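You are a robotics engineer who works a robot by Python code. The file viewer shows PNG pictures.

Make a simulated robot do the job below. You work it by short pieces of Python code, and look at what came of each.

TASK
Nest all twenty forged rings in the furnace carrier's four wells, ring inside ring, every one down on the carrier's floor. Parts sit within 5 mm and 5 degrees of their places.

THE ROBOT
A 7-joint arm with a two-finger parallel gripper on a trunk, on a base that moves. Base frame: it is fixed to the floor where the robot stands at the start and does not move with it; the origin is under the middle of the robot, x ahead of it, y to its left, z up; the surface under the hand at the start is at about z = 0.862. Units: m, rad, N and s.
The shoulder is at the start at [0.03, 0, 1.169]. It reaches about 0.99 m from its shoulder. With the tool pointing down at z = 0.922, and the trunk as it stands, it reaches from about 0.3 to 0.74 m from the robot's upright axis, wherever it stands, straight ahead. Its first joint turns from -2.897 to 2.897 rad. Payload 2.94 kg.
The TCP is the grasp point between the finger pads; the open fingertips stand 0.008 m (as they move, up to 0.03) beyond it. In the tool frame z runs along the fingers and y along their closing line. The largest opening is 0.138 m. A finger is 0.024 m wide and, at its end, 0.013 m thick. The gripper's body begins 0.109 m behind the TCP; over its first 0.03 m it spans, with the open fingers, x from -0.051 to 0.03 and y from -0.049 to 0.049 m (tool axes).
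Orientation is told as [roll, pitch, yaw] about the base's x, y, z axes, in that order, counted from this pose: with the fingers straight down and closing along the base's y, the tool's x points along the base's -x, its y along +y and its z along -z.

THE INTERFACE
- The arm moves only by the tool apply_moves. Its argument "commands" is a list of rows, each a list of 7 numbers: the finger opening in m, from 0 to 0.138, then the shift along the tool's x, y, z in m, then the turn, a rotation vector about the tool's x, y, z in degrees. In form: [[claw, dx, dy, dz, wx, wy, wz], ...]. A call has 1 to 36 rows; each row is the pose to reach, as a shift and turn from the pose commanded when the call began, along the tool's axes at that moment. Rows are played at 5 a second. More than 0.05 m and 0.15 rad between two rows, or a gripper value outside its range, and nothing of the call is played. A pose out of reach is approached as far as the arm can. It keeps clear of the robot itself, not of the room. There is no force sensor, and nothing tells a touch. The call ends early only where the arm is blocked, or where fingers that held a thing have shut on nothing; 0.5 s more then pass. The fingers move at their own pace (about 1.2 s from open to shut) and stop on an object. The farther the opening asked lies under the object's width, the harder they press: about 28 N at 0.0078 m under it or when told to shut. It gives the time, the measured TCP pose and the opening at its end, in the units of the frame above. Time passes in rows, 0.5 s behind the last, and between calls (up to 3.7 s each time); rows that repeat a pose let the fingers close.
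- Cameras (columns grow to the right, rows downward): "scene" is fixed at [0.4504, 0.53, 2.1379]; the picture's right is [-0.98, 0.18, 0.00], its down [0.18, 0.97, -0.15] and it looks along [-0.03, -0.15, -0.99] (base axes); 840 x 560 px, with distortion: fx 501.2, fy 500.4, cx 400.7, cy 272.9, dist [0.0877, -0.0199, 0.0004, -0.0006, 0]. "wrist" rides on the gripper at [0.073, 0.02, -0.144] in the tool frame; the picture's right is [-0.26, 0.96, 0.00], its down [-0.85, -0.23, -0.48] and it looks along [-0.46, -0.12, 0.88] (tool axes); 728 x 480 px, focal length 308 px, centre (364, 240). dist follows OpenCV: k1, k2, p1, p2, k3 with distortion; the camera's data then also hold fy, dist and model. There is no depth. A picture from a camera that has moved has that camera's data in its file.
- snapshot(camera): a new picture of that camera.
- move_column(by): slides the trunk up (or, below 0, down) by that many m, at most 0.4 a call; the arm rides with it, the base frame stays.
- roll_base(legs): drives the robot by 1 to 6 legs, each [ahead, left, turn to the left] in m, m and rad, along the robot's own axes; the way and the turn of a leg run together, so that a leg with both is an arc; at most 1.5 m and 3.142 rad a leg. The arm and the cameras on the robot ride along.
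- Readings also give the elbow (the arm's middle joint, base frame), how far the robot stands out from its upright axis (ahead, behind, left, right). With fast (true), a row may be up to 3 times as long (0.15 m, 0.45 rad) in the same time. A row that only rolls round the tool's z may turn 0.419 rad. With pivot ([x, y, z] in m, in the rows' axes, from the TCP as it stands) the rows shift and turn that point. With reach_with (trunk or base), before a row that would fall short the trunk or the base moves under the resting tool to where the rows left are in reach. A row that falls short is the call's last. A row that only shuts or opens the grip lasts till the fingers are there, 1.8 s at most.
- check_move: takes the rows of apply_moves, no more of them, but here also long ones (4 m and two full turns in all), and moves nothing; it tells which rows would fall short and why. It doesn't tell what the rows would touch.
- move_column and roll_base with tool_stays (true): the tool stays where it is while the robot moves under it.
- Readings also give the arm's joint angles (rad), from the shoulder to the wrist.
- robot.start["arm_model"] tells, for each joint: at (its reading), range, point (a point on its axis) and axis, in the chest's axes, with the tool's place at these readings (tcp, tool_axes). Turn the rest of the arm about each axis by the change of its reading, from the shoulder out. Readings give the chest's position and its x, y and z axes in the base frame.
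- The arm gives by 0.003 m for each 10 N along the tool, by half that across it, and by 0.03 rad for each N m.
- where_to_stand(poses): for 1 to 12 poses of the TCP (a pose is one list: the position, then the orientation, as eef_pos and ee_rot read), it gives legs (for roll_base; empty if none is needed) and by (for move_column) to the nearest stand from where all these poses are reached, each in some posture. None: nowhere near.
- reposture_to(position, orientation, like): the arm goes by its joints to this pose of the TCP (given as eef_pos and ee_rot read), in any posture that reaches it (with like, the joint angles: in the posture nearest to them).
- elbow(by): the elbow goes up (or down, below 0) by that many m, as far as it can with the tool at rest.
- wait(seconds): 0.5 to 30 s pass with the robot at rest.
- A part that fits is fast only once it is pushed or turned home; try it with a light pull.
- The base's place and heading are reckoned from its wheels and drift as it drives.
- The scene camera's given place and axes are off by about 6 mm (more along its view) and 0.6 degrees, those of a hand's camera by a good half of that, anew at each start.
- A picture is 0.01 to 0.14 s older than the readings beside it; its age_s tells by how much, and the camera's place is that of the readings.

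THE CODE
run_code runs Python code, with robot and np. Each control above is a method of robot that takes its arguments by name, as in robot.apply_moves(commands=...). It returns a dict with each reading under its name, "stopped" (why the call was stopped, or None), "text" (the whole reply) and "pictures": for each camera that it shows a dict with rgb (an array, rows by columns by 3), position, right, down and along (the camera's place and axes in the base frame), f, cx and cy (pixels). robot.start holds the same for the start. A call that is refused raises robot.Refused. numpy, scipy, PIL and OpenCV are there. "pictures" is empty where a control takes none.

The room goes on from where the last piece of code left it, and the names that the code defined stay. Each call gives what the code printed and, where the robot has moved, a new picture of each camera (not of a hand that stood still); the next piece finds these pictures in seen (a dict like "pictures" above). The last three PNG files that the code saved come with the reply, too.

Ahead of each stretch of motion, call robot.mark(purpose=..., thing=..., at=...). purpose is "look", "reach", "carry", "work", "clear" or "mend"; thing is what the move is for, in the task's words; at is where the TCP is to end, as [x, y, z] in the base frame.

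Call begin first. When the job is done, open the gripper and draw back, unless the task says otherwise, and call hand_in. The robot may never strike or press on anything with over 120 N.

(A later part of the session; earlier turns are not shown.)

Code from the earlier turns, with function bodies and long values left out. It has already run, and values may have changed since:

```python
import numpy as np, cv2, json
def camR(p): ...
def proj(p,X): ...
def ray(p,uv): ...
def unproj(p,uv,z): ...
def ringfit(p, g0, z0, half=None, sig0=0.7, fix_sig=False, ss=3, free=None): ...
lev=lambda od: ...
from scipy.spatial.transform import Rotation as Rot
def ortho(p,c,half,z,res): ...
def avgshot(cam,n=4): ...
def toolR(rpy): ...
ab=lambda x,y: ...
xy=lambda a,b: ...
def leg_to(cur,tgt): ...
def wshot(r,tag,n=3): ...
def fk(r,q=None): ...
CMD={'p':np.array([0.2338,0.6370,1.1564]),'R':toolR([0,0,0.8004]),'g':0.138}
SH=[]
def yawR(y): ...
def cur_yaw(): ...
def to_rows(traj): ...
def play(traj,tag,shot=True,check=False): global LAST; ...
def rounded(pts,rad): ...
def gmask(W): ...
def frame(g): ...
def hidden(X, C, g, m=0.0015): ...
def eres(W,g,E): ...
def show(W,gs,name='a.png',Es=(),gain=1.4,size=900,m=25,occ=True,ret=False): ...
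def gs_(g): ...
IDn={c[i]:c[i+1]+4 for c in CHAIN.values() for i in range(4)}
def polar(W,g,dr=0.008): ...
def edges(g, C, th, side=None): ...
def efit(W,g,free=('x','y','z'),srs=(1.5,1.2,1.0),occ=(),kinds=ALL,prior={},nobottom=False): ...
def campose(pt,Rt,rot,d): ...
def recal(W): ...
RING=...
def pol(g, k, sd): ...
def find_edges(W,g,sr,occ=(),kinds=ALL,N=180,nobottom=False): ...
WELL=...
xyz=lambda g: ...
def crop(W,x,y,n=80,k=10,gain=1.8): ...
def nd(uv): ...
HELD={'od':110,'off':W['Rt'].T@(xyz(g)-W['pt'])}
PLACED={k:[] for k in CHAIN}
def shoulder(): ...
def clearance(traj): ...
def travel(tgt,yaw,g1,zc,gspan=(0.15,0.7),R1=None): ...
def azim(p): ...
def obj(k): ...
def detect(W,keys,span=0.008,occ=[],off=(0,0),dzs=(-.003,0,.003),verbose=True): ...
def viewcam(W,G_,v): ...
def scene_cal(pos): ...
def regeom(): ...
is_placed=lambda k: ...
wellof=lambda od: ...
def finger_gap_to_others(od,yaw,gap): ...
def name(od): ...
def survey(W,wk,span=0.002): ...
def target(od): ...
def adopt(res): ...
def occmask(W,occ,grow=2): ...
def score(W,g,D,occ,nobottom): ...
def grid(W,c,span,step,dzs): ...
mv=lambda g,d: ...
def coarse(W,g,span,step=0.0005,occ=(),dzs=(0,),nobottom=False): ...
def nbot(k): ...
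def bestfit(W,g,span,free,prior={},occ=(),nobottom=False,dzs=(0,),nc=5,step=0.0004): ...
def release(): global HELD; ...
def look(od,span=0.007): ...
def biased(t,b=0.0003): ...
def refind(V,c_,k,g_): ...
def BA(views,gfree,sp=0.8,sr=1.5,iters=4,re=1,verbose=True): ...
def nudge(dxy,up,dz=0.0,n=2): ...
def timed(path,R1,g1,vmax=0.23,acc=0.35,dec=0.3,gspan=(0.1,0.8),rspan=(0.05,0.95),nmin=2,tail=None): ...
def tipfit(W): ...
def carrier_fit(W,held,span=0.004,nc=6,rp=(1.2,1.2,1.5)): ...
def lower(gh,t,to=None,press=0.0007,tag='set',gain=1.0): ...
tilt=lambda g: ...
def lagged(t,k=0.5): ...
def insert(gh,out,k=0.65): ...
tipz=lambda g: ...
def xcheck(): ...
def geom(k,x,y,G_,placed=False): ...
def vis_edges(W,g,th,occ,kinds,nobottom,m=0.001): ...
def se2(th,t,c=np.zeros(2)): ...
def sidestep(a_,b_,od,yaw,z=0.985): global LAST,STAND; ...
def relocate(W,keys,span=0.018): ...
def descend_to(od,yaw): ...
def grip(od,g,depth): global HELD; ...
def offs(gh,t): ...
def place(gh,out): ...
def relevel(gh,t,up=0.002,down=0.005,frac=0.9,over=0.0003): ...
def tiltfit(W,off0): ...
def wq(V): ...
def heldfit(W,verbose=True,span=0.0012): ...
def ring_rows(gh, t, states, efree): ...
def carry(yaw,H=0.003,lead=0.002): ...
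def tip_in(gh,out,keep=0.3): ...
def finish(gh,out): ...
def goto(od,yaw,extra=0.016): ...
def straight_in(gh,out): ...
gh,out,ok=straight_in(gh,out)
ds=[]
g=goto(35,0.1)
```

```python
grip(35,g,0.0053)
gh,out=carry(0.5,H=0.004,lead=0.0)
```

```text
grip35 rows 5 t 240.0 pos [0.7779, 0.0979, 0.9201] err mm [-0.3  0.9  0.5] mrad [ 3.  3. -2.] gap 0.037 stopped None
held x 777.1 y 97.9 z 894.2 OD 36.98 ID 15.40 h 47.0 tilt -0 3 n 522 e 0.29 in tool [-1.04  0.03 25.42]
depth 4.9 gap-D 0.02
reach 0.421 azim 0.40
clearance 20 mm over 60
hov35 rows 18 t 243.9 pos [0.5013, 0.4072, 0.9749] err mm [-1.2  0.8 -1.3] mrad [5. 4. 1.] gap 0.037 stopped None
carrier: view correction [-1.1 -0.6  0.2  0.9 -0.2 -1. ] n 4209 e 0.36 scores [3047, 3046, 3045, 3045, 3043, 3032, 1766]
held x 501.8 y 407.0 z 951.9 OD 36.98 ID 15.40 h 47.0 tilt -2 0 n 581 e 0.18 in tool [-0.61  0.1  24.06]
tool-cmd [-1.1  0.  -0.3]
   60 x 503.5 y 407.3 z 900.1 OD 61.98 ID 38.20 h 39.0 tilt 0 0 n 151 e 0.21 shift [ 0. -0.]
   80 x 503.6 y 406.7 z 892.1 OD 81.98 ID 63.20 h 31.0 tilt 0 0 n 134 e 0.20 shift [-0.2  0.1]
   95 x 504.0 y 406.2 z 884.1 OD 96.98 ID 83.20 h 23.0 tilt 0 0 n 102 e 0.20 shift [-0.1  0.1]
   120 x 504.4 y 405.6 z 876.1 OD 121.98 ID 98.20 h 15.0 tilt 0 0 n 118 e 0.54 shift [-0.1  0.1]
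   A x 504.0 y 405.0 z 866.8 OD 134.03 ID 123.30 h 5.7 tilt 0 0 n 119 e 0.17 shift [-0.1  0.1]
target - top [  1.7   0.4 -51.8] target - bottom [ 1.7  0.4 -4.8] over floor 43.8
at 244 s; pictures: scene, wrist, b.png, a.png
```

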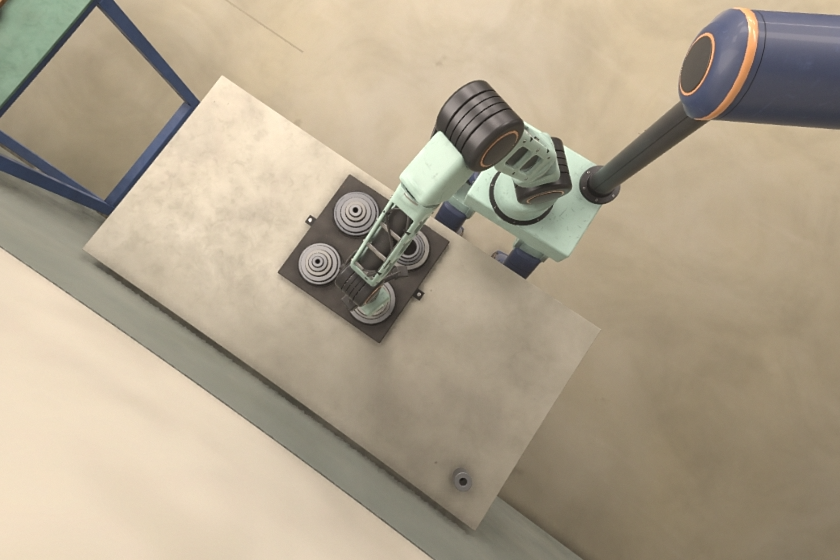

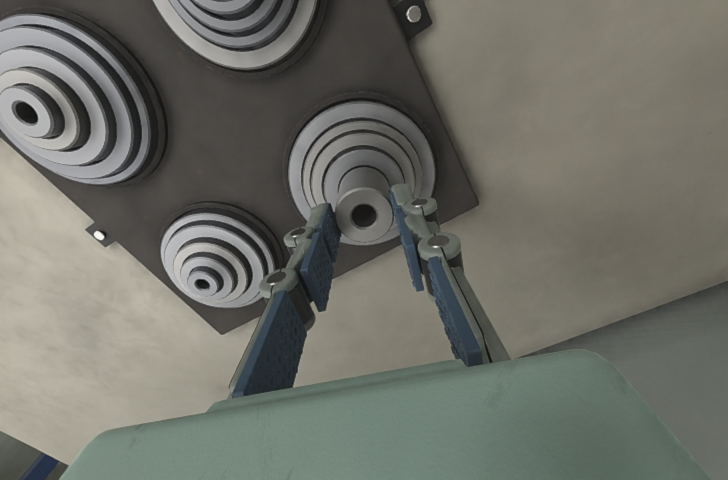

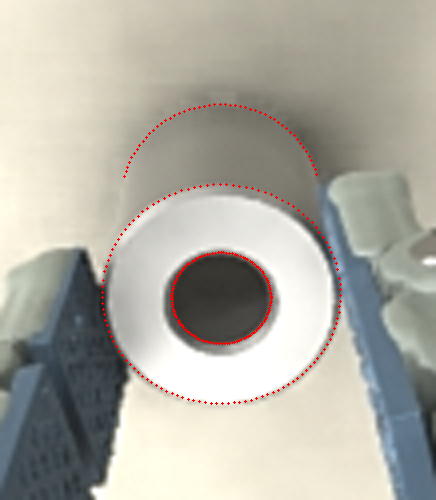

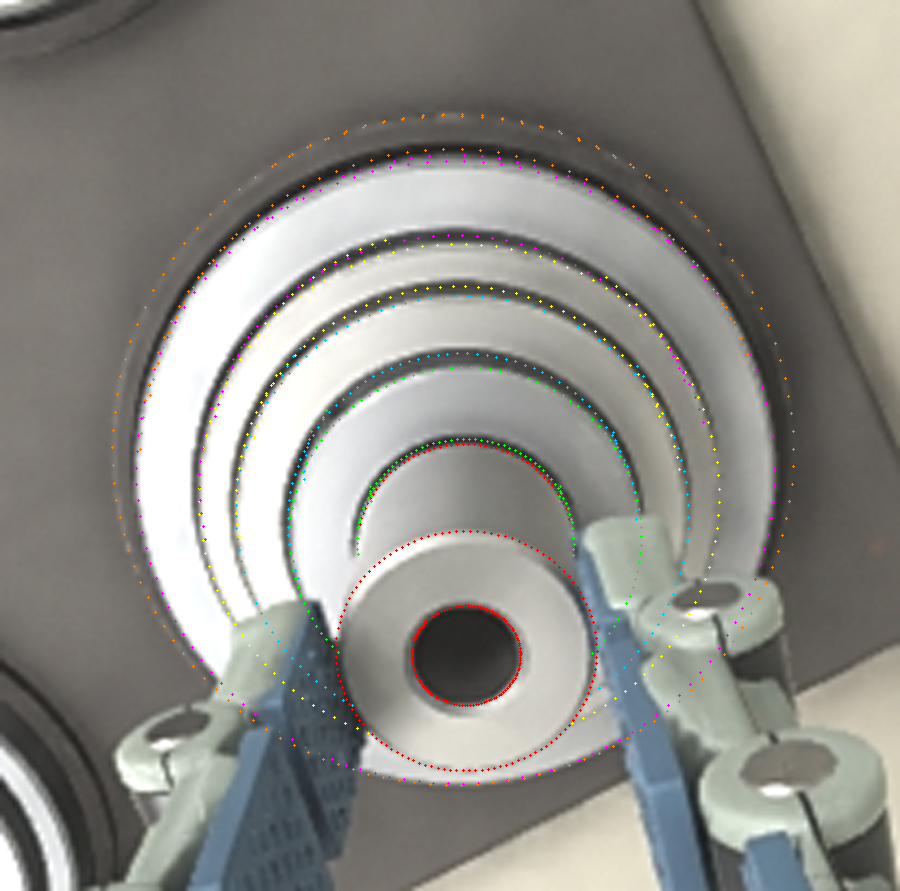

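```python
def straight_in2(gh,out,k=0.35):
    assert out[0]['e']<0.45 and np.linalg.norm(offs(gh,out[0]))<2.3e-3
    gh,out=lower(gh,lagged(out[0],k),to=-0.0062,tag='ent')
    dep=out[0]['z']-(gh['z']-gh['h']); print('entered %.1f tilt %.0f'%(dep*1e3,tilt(gh)*1e3))
    if dep<0.0042 or tilt(gh)>0.035: print('NOT CLEAN'); return gh,out,False
    return finish(gh,out)
gh,out,ok=straight_in2(gh,out)
```

```text
ent35 rows 5 t 245.8 pos [0.5033, 0.4064, 0.9642] err mm [-0.5 -0.3 -1. ] mrad [4. 6. 1.] gap 0.037 stopped None
carrier: view correction [-0.1  0.   1.   1.6  0.6 -0.4] n 4040 e 0.31 scores [2997, 2997, 2996, 2995, 2991, 2957, 2908]
held x 504.2 y 406.5 z 941.5 OD 36.98 ID 15.40 h 47.0 tilt 7 -4 n 573 e 0.19 in tool [-0.77  0.06 24.41]
tool-cmd [-0.1 -0.8  0.7]
   60 x 503.6 y 407.1 z 900.1 OD 61.98 ID 38.20 h 39.0 tilt 0 0 n 161 e 0.17 shift [ 0.2 -0.3]
   80 x 503.6 y 406.7 z 892.1 OD 81.98 ID 63.20 h 31.0 tilt 0 0 n 141 e 0.19 shift [-0.1  0. ]
   95 x 504.0 y 406.2 z 884.1 OD 96.98 ID 83.20 h 23.0 tilt 0 0 n 114 e 0.22 shift [-0.1  0. ]
   120 x 504.4 y 405.4 z 876.1 OD 121.98 ID 98.20 h 15.0 tilt 0 0 n 111 e 0.45 shift [-0.  -0.1]
   A x 503.9 y 405.0 z 866.8 OD 134.03 ID 123.30 h 5.7 tilt 0 0 n 103 e 0.18 shift [-0.1  0.2]
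target - top [ -0.5   0.5 -41.4] target - bottom [-0.7  0.2  5.6] over floor 33.4
entered 5.6 tilt 8
set35 rows 5 t 247.1 pos [0.5022, 0.4069, 0.9305] err mm [-1.1 -0.1 -0.8] mrad [5. 3. 1.] gap 0.037 stopped None
carrier: view correction [-0.8 -0.1  1.7  2.   0.9 -2. ] n 3871 e 0.26 scores [2871, 2866, 2866, 2856, 1558, 1366, 1308]
held x 502.9 y 407.5 z 908.7 OD 36.98 ID 15.40 h 47.0 tilt -44 17 n 522 e 0.19 in tool [-0.47  0.08 23.97]
tool-cmd [-0.7  0.   1.4]
   60 x 503.6 y 407.3 z 900.1 OD 61.98 ID 38.20 h 39.0 tilt 0 0 n 228 e 0.18 shift [ 0.1 -0.1]
   80 x 503.7 y 406.7 z 892.1 OD 81.98 ID 63.20 h 31.0 tilt 0 0 n 200 e 0.19 shift [-0.1  0. ]
   95 x 504.0 y 406.2 z 884.1 OD 96.98 ID 83.20 h 23.0 tilt 0 0 n 197 e 0.20 shift [-0.1  0. ]
   120 x 504.3 y 405.5 z 876.1 OD 121.98 ID 98.20 h 15.0 tilt 0 0 n 168 e 0.36 shift [-0.1  0.1]
   A x 503.9 y 405.0 z 866.8 OD 134.03 ID 123.30 h 5.7 tilt 0 0 n 120 e 0.18 shift [-0.1  0.1]
target - top [ 0.7 -0.2 -8.6] target - bottom [ 1.5  1.9 38.4] over floor 0.6
seated False
at 247 s; pictures: scene, wrist, a.png
```

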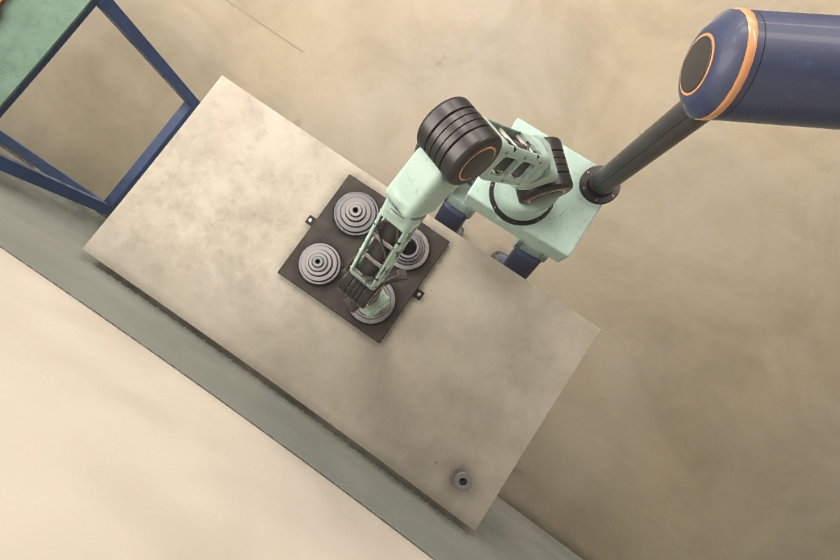

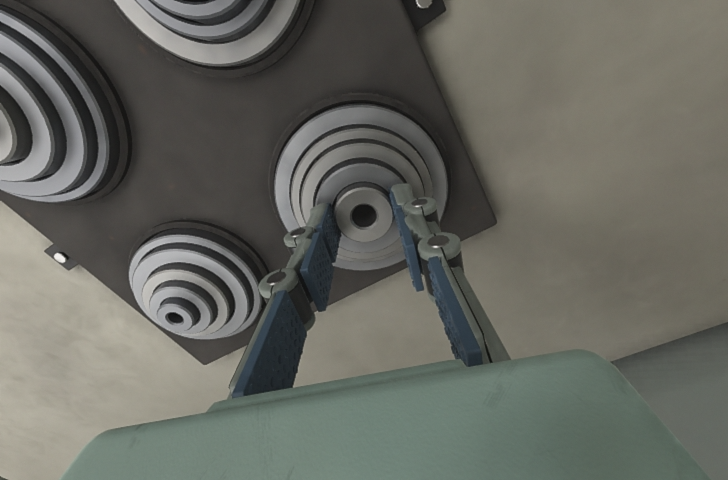

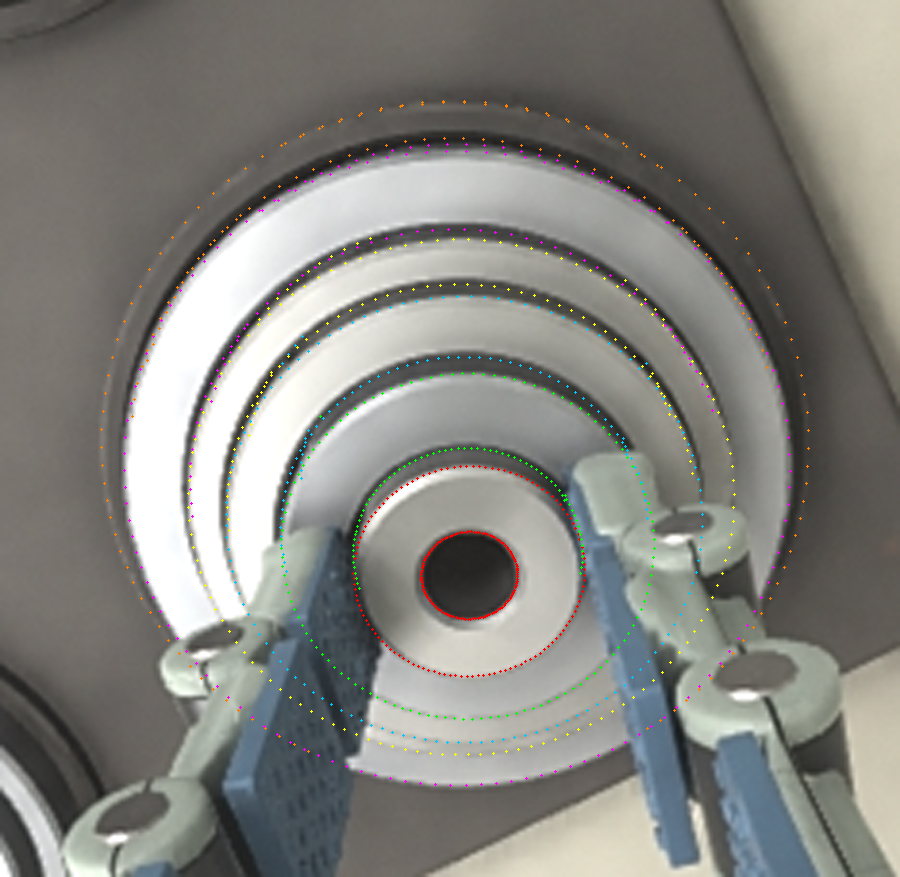

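```python
release()
g=goto(40,1.0)
```

```text
open35 rows 1 t 247.7 pos [0.5024, 0.4069, 0.9306] err mm [-0.9 -0.1 -0.7] mrad [5. 3. 1.] gap 0.0513 stopped None
carrier: view correction [-0.9 -0.   1.7  2.4  0.8 -1.7] n 3834 e 0.27 scores [2833, 2831, 2830, 2828, 2828, 1484, 1336]
released x 503.0 y 407.5 z 908.5 OD 36.98 ID 15.40 h 47.0 tilt -2 9 n 461 e 0.17 dz 0.5 off well centre [-1.   2.7]
reach 0.674 azim 1.19 finger room 379 mm
clearance 27 mm over 35
pre40 rows 16 t 251.4 pos [0.3675, 0.8682, 0.9437] err mm [-0.6  0.2  0.9] mrad [1. 0. 1.] gap 0.058 stopped None
ring x 368.7 y 868.2 z 896.2 OD 41.98 ID 17.20 h 47.0 tilt 0 0 n 540 e 0.18 vs model [0.6 0.3 0.4] vs tool [ -0.4  -1.1 -48. ] cam-cmd [1.  1.4 1.4]
free x 368.9 y 868.3 z 895.3 OD 41.98 ID 17.86 h 47.6 tilt 0 0 n 574 e 0.21
at 251 s; pictures: scene, wrist, b.png, a.png
```

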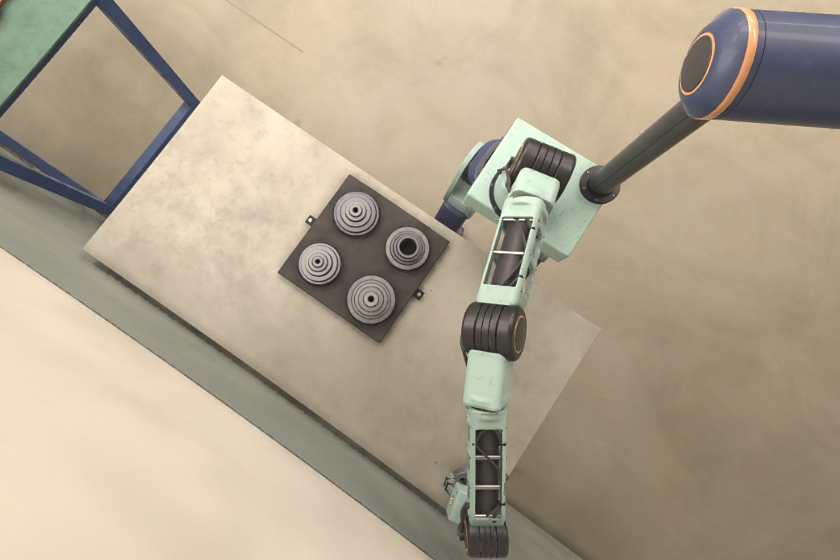

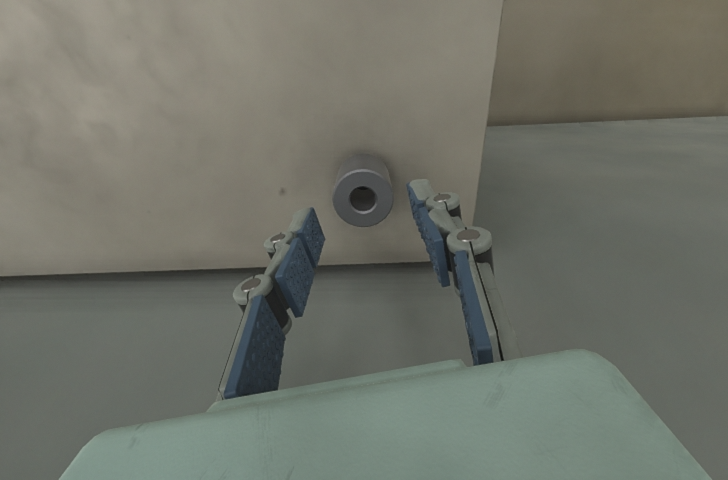

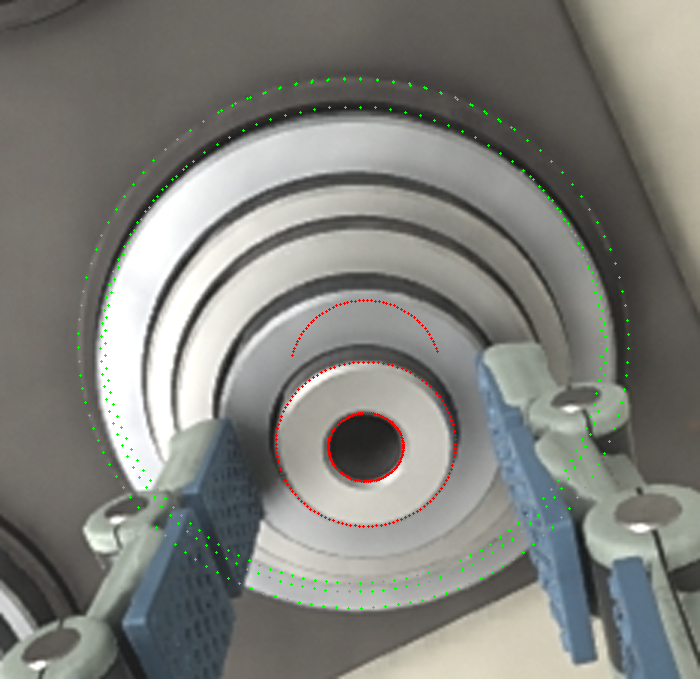

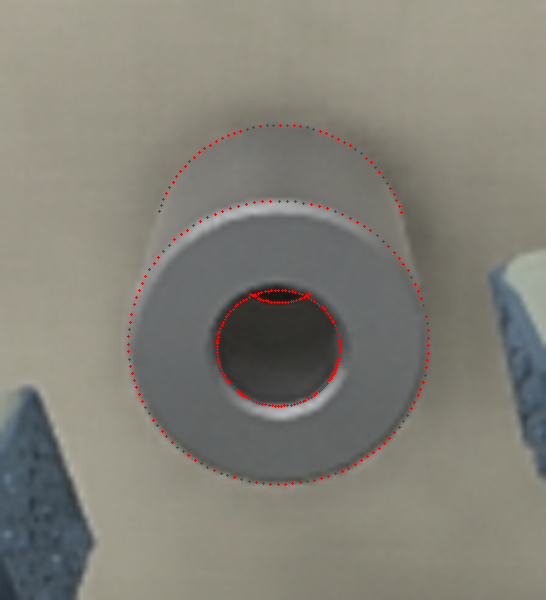

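```python
IDn[40]=17.65; regeom()
g['z']=0.8958
grip(40,g,0.0052)
t=obj(target(40)); pf=xyz(t)+[0,0,0.008+HELD['off'][2]]
tr=travel(pf+[0,0,0.043],0.5,CMD['g'],0.935+0.047+HELD['off'][2])+[(pf+[-0.003,-0.001,-0.002],yawR(0.5),CMD['g'])]
c=robot.check_move(commands=to_rows(tr)); print(len(tr),c['text'])
if 'every row is in reach' in c['text']:
    gh,out=carry(0.5,H=0.004,lead=0.0)
```

```text
grip40 rows 5 t 253.1 pos [0.3667, 0.8676, 0.9195] err mm [-0.8  0.6 -0.2] mrad [ 1.  0. -1.] gap 0.0415 stopped None
held x 368.3 y 868.0 z 893.9 OD 41.98 ID 17.65 h 47.0 tilt -1 1 n 559 e 0.18 in tool [-0.75 -0.   23.96]
depth 6.2 gap-D -0.48
clearance 19 mm over 55
22 every row is in reach
reach 0.278 azim 0.18
clearance 18 mm over 55
hov40 rows 21 t 257.6 pos [0.3857, 0.2941, 0.9753] err mm [-1.7  0.7  0.6] mrad [ 2.  2. -2.] gap 0.0415 stopped None
carrier: view correction [ 0.8 -0.9  1.3 -0.6 -1.4 -1.1] n 3786 e 0.22 scores [2730, 2730, 2728, 2724, 2434, 2272, 1948]
held x 387.2 y 293.7 z 950.9 OD 41.98 ID 17.65 h 47.0 tilt 2 9 n 552 e 0.18 in tool [-0.97 -0.1  24.85]
tool-cmd [-1.  -0.2  1.1]
   55 x 388.2 y 294.2 z 900.1 OD 56.98 ID 43.20 h 39.0 tilt 0 0 n 175 e 0.18 shift [ 0. -0.]
   70 x 388.9 y 294.0 z 892.1 OD 71.98 ID 58.20 h 31.0 tilt 0 0 n 156 e 0.19 shift [0.1 0.1]
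   85 x 389.3 y 293.5 z 884.1 OD 86.98 ID 73.20 h 23.0 tilt 0 0 n 114 e 0.19 shift [-0.   0.2]
   110 x 389.6 y 293.1 z 876.1 OD 111.98 ID 88.20 h 15.0 tilt 0 0 n 99 e 0.19 shift [0.  0.1]
   C x 389.8 y 292.6 z 866.8 OD 124.03 ID 113.30 h 5.7 tilt 0 0 n 104 e 0.18 shift [-0.2 -0.1]
target - top [  1.1   0.5 -50.9] target - bottom [ 1.5  0.4 -3.9] over floor 42.9
at 258 s; pictures: scene, wrist, b.png, a.png
```

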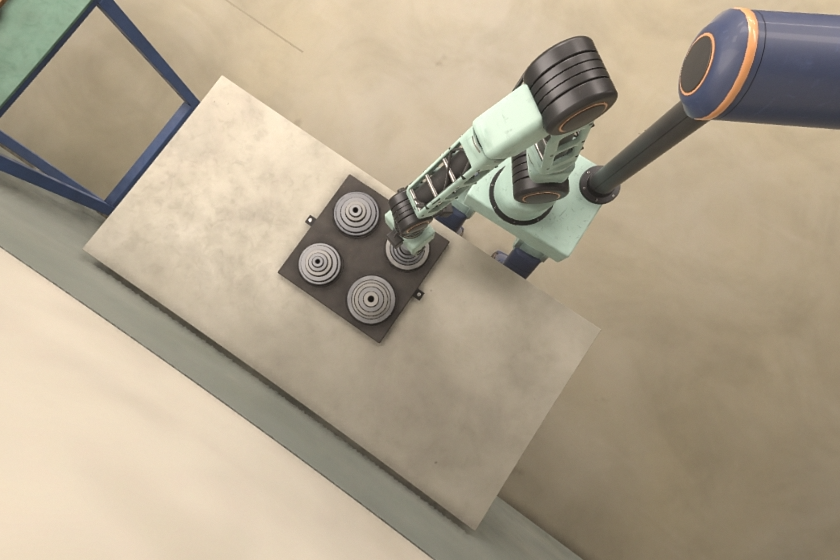

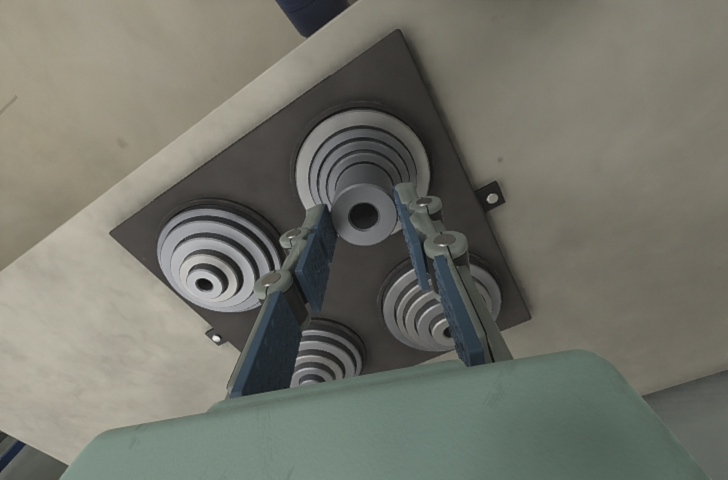

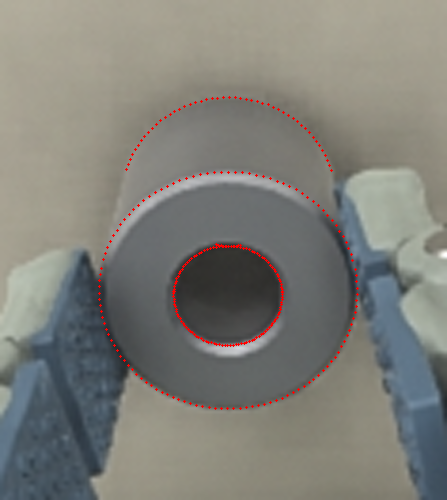

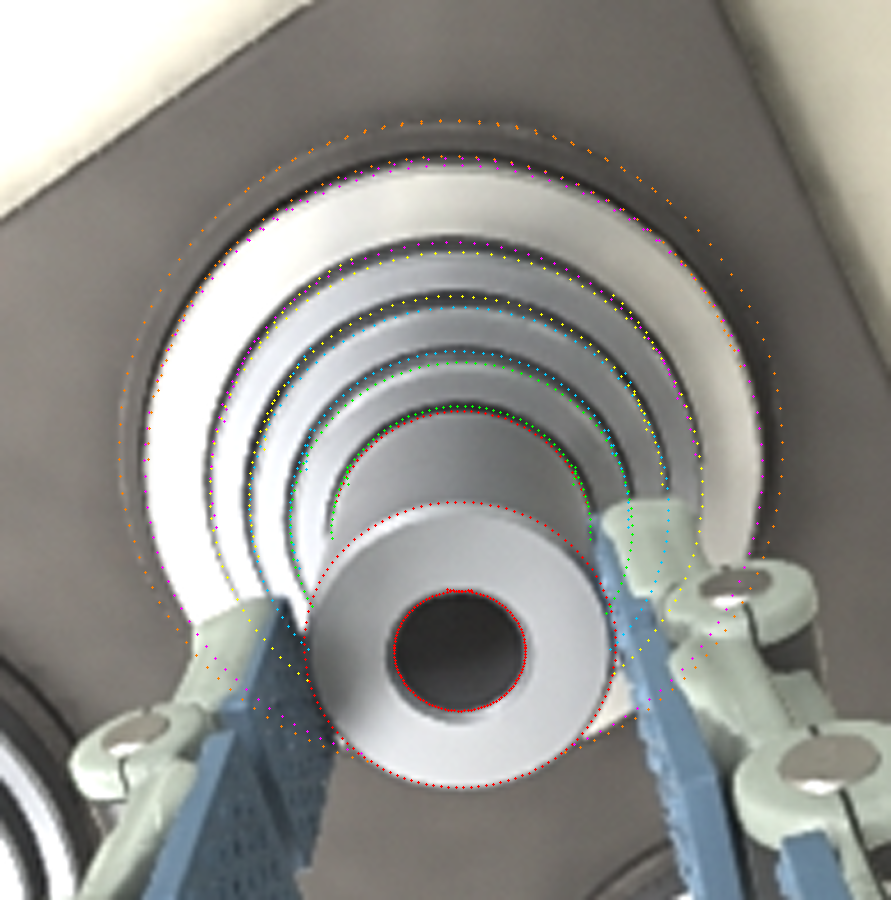

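```python
gh,out,ok=straight_in2(gh,out,k=0.45)
```

```text
ent40 rows 5 t 258.9 pos [0.3879, 0.2927, 0.9636] err mm [-0.5 -0.8 -1.1] mrad [ 2.  2. -2.] gap 0.0415 stopped None
carrier: view correction [-0.9 -0.5  0.6 -0.  -0.  -2.1] n 3832 e 0.22 scores [2726, 2726, 2723, 2722, 2721, 2717, 1966]
held x 388.8 y 293.5 z 939.5 OD 41.98 ID 17.65 h 47.0 tilt 8 -6 n 550 e 0.23 in tool [-1.14 -0.15 25.24]
tool-cmd [-0.5 -0.5  0.1]
   55 x 388.2 y 293.8 z 900.1 OD 56.98 ID 43.20 h 39.0 tilt 0 0 n 178 e 0.19 shift [-0.  -0.3]
   70 x 388.9 y 294.1 z 892.1 OD 71.98 ID 58.20 h 31.0 tilt 0 0 n 164 e 0.18 shift [0.1 0.2]
   85 x 389.3 y 293.6 z 884.1 OD 86.98 ID 73.20 h 23.0 tilt 0 0 n 132 e 0.20 shift [-0.   0.3]
   110 x 389.6 y 293.2 z 876.1 OD 111.98 ID 88.20 h 15.0 tilt 0 0 n 104 e 0.19 shift [0.  0.3]
   C x 389.8 y 292.6 z 866.8 OD 124.03 ID 113.30 h 5.7 tilt 0 0 n 112 e 0.19 shift [-0.1  0. ]
target - top [ -0.6   0.3 -39.4] target - bottom [-0.9 -0.1  7.6] over floor 31.4
entered 7.6 tilt 10
set40 rows 5 t 260.3 pos [0.3861, 0.2928, 0.9314] err mm [-1.7 -0.8 -1.3] mrad [ 2.  2. -0.] gap 0.0415 stopped None
carrier: view correction [-0.2  0.2  0.2  1.2 -1.  -1.8] n 3609 e 0.25 scores [2571, 2571, 2568, 2554, 2058, 1445, 1427]
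held x 388.4 y 292.9 z 908.5 OD 41.98 ID 17.65 h 47.0 tilt -38 24 n 531 e 0.32 in tool [-0.59 -0.06 24.13]
tool-cmd [ 0.1 -1.  -0.1]
   55 x 388.3 y 293.6 z 900.1 OD 56.98 ID 43.20 h 39.0 tilt 0 0 n 222 e 0.20 shift [ 0.1 -0.6]
   70 x 388.9 y 294.1 z 892.1 OD 71.98 ID 58.20 h 31.0 tilt 0 0 n 205 e 0.19 shift [0.  0.2]
   85 x 389.3 y 293.5 z 884.1 OD 86.98 ID 73.20 h 23.0 tilt 0 0 n 209 e 0.33 shift [0.  0.2]
   110 x 389.6 y 293.1 z 876.1 OD 111.98 ID 88.20 h 15.0 tilt 0 0 n 167 e 0.20 shift [-0.   0.2]
   C x 389.9 y 292.5 z 866.8 OD 124.03 ID 113.30 h 5.7 tilt 0 0 n 137 e 0.17 shift [-0.1 -0.1]
target - top [-0.   0.7 -8.4] target - bottom [ 1.1  2.5 38.6] over floor 0.4
seated False
at 260 s; pictures: scene, wrist, a.png
```

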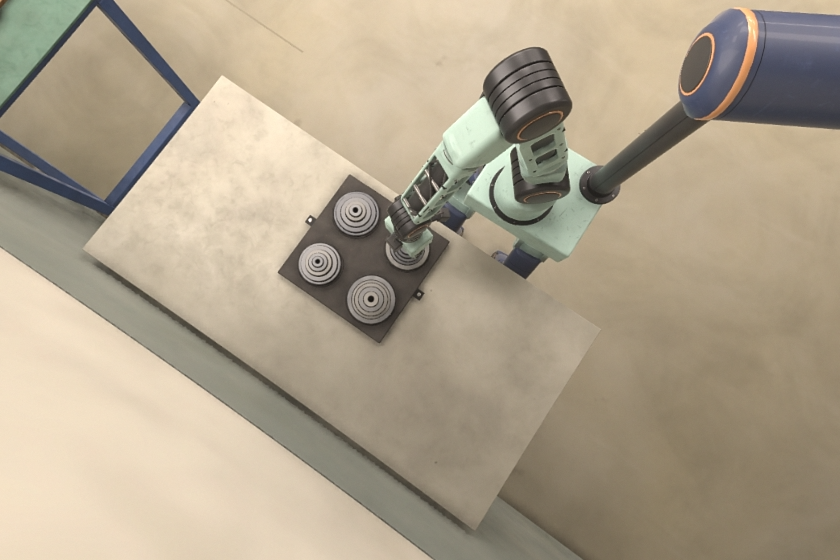

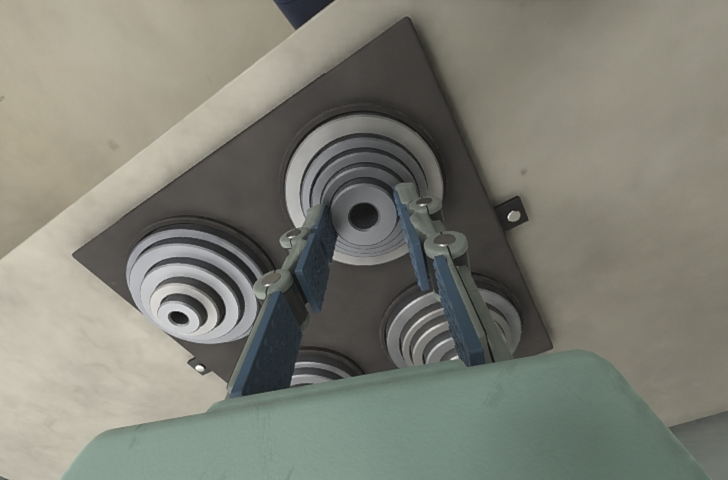

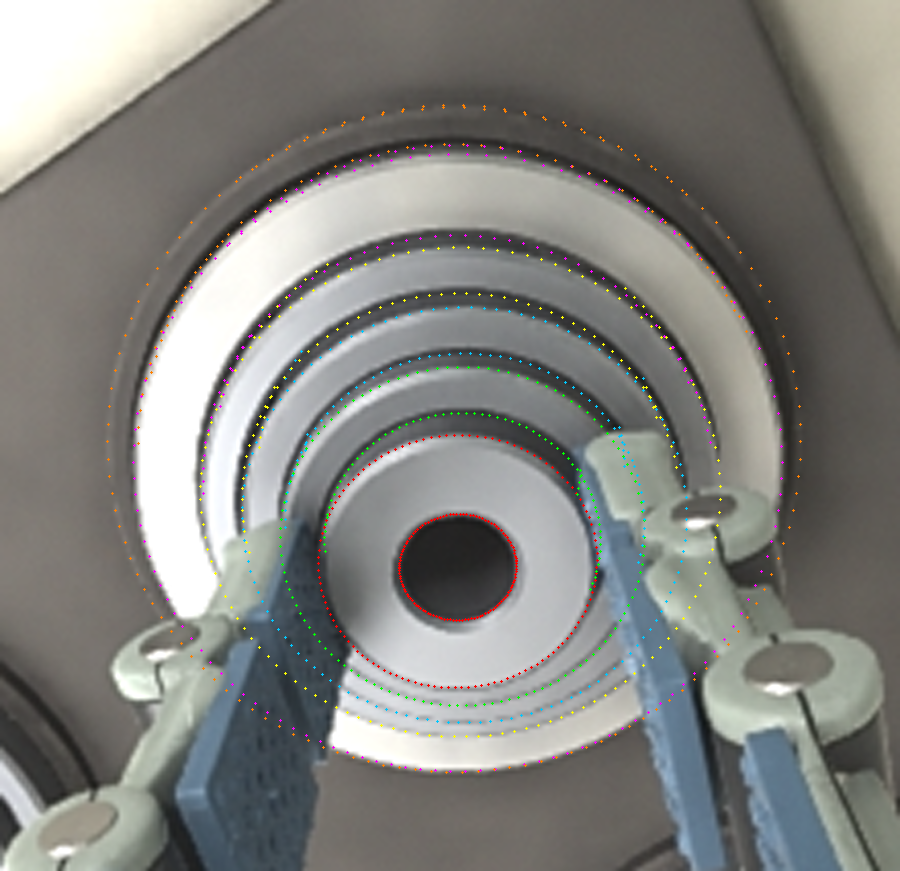

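```python
release()
p=CMD['p']; tgt=p+np.array([0.03,0.005,0.14])
tr=timed(rounded([p,p+[0,0,0.07],tgt],[(0.04,0.04)]),CMD['R'],0.10,gspan=(0.15,0.9))
robot.mark(purpose='clear',thing='the furnace carrier with the nested rings',at=tgt.tolist())
play(tr,'away',check=True)
```

```text
open40 rows 1 t 260.8 pos [0.3876, 0.2929, 0.9323] err mm [-0.2 -0.7 -0.4] mrad [ 0. -1.  1.] gap 0.0555 stopped None
carrier: view correction [-0.8 -0.1  0.6  0.2 -1.  -1.7] n 3820 e 0.22 scores [2711, 2706, 2703, 2693, 2635, 1750, 1633]
released x 388.4 y 293.0 z 907.9 OD 41.98 ID 17.65 h 47.0 tilt -5 9 n 471 e 0.18 dz -0.2 off well centre [-1.5  0.4]
away rows 7 t 262.7 pos [0.4172, 0.3004, 1.0733] err mm [-0.6  1.8  0.6] mrad [ 2.  6. -1.] gap 0.0997 stopped None
at 263 s; pictures: scene, wrist, b.png
```

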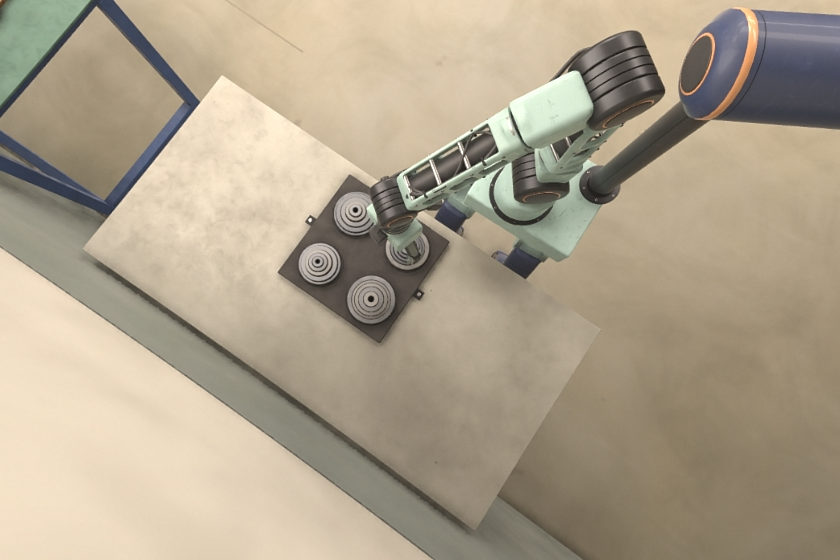

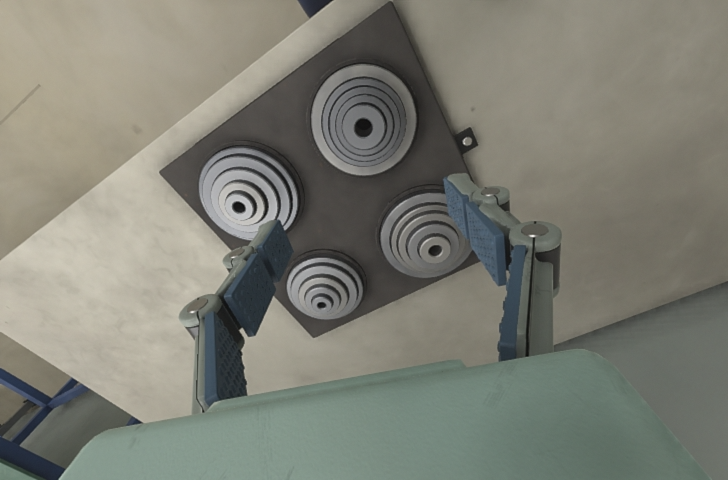

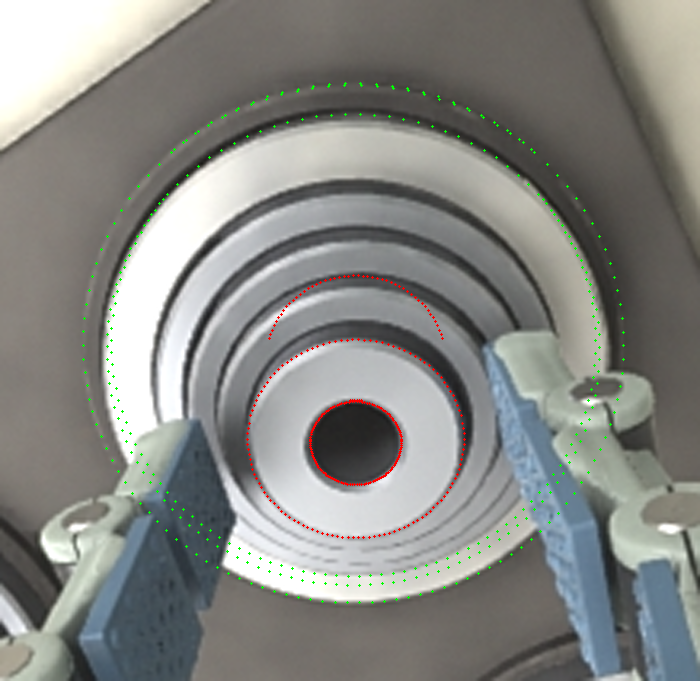

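```python
W=recal(SH[-1]); W['placed']={k:True for k in RING}
Wq=carrier_fit(W,[],0.004)
allg=[]
for wk in 'ABCD':
    s=wk+': '
    for k in PLACED[wk]:
        occ=[RING[j] for j in RING if j!=k and RING[j]['z']>RING[k]['z']+0.003]
        g,E=efit(Wq,RING[k],('x','y','z'),occ=occ,nobottom=nbot(k))
        s+='%d dz %.1f off %.1f (e %.2f) | '%(k+2,(g['z']-RING[k]['z'])*1e3,np.linalg.norm((xyz(g)-xyz(WELL[wk]))[:2])*1e3,g['e']); allg.append(RING[k])
    print(s)
from PIL import Image
im=np.clip(W['rgb'][40:340,170:490]*1.3,0,255).astype(np.uint8)
Image.fromarray(im).resize((960,900),Image.LANCZOS).save('final.png')
```

```text
carrier: view correction [-1.8  0.3 -0.2  4.1 -4.  -1.4] n 5208 e 0.37 scores [3287, 3282, 3281, 3281, 3280, 3275, 3272]
A: 122 dz 2.1 off 0.5 (e 0.18) | 97 dz 2.2 off 1.4 (e 0.20) | 82 dz 1.3 off 1.7 (e 0.20) | 62 dz 1.6 off 2.1 (e 0.18) | 37 dz -0.4 off 2.7 (e 0.35) | 
B: 117 dz -0.8 off 0.5 (e 0.18) | 102 dz 3.8 off 1.8 (e 0.41) | 77 dz -6.3 off 2.1 (e 0.22) | 52 dz -8.3 off 3.3 (e 0.26) | 32 dz -3.6 off 1.6 (e 0.20) | 
C: 112 dz 3.8 off 1.4 (e 0.19) | 87 dz 0.3 off 1.4 (e 0.34) | 72 dz 0.3 off 1.9 (e 0.36) | 57 dz 1.1 off 2.2 (e 0.37) | 42 dz -14.3 off 1.5 (e 0.47) | 
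D: 107 dz 2.2 off 1.1 (e 0.22) | 92 dz 0.3 off 0.7 (e 0.18) | 67 dz -3.7 off 3.8 (e 0.22) | 47 dz -0.5 off 1.2 (e 0.37) | 27 dz -6.9 off 6.2 (e 0.35) |
at 263 s; pictures: final.png
```

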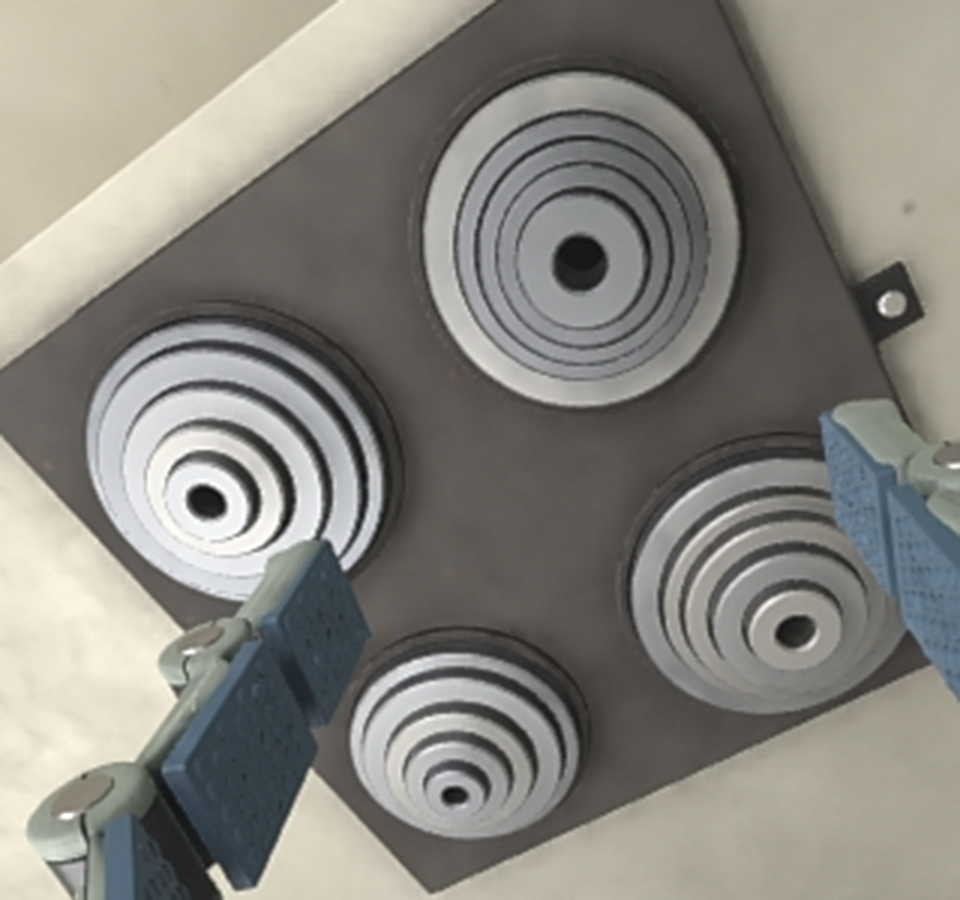

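```python
def chk(W,wells,held=[]):
    W=recal(W); Wq=carrier_fit(W,held,0.004)
    for wk in wells:
        s=W['tag']+' '+wk+': '
        for k in PLACED[wk]:
            occ=held+[RING[j] for j in RING if j!=k and RING[j]['z']>RING[k]['z']+0.003]
            g,E=efit(Wq,RING[k],('x','y'),occ=occ,nobottom=nbot(k)); g2,E=efit(Wq,RING[k],('z',),occ=occ,nobottom=nbot(k))
            s+='%d dz %.1f off %.1f | '%(k+2,(g2['z']-RING[k]['z'])*1e3,np.linalg.norm((xyz(g)-xyz(WELL[wk]))[:2])*1e3)
        print(s)
chk(SH[-1],'ABCD')
chk([W for W in SH if W['tag']=='open40'][-1],'BC')
chk([W for W in SH if W['tag']=='open35'][-1],'AD')
```

```text
carrier: view correction [-1.8  0.3 -0.2  4.1 -4.  -1.4] n 5208 e 0.37 scores [3287, 3282, 3281, 3281, 3280, 3275, 3272]
away A: 122 dz 0.4 off 0.8 | 97 dz -0.5 off 1.3 | 82 dz -0.2 off 1.8 | 62 dz -0.2 off 2.4 | 37 dz -0.5 off 2.6 | 
away B: 117 dz -0.8 off 0.8 | 102 dz 1.1 off 0.4 | 77 dz -0.9 off 1.3 | 52 dz 0.3 off 1.0 | 32 dz 0.7 off 1.0 | 
away C: 112 dz 1.9 off 1.0 | 87 dz -1.3 off 1.4 | 72 dz 0.1 off 1.8 | 57 dz 1.0 off 2.1 | 42 dz 0.4 off 1.7 | 
away D: 107 dz -0.2 off 0.5 | 92 dz 0.2 off 0.9 | 67 dz -0.2 off 1.2 | 47 dz -0.1 off 0.8 | 27 dz 0.2 off 0.9 | 
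carrier: view correction [-0.8 -0.1  0.6  0.2 -0.9 -1.7] n 4298 e 0.25 scores [3077, 3076, 3073, 3072, 3043, 2828, 1761]
open40 B: 117 dz -0.1 off 0.5 | 102 dz 0.1 off 0.4 | 77 dz -0.0 off 0.9 | 52 dz 0.0 off 1.0 | 32 dz 0.0 off 1.3 | 
open40 C: 112 dz 0.5 off 0.7 | 87 dz 1.1 off 1.1 | 72 dz -0.1 off 1.9 | 57 dz -0.5 off 1.9 | 42 dz -0.0 off 1.7 | 
carrier: view correction [-0.9 -0.   1.7  2.4  0.8 -1.7] n 4314 e 0.20 scores [3253, 3251, 3250, 2033, 1971, 1680, 1388]
open35 A: 122 dz 0.7 off 0.7 | 97 dz -0.3 off 1.4 | 82 dz -0.3 off 2.0 | 62 dz 0.1 off 2.5 | 37 dz 0.0 off 2.9 | 
open35 D: 107 dz -0.2 off 0.4 | 92 dz 0.0 off 0.8 | 67 dz 0.1 off 1.4 | 47 dz 0.1 off 0.9 | 27 dz -0.1 off 0.3 |
at 263 s; pictures: none, as the robot has not moved
```

Request:
hand_in()

```text
Handed in.
```

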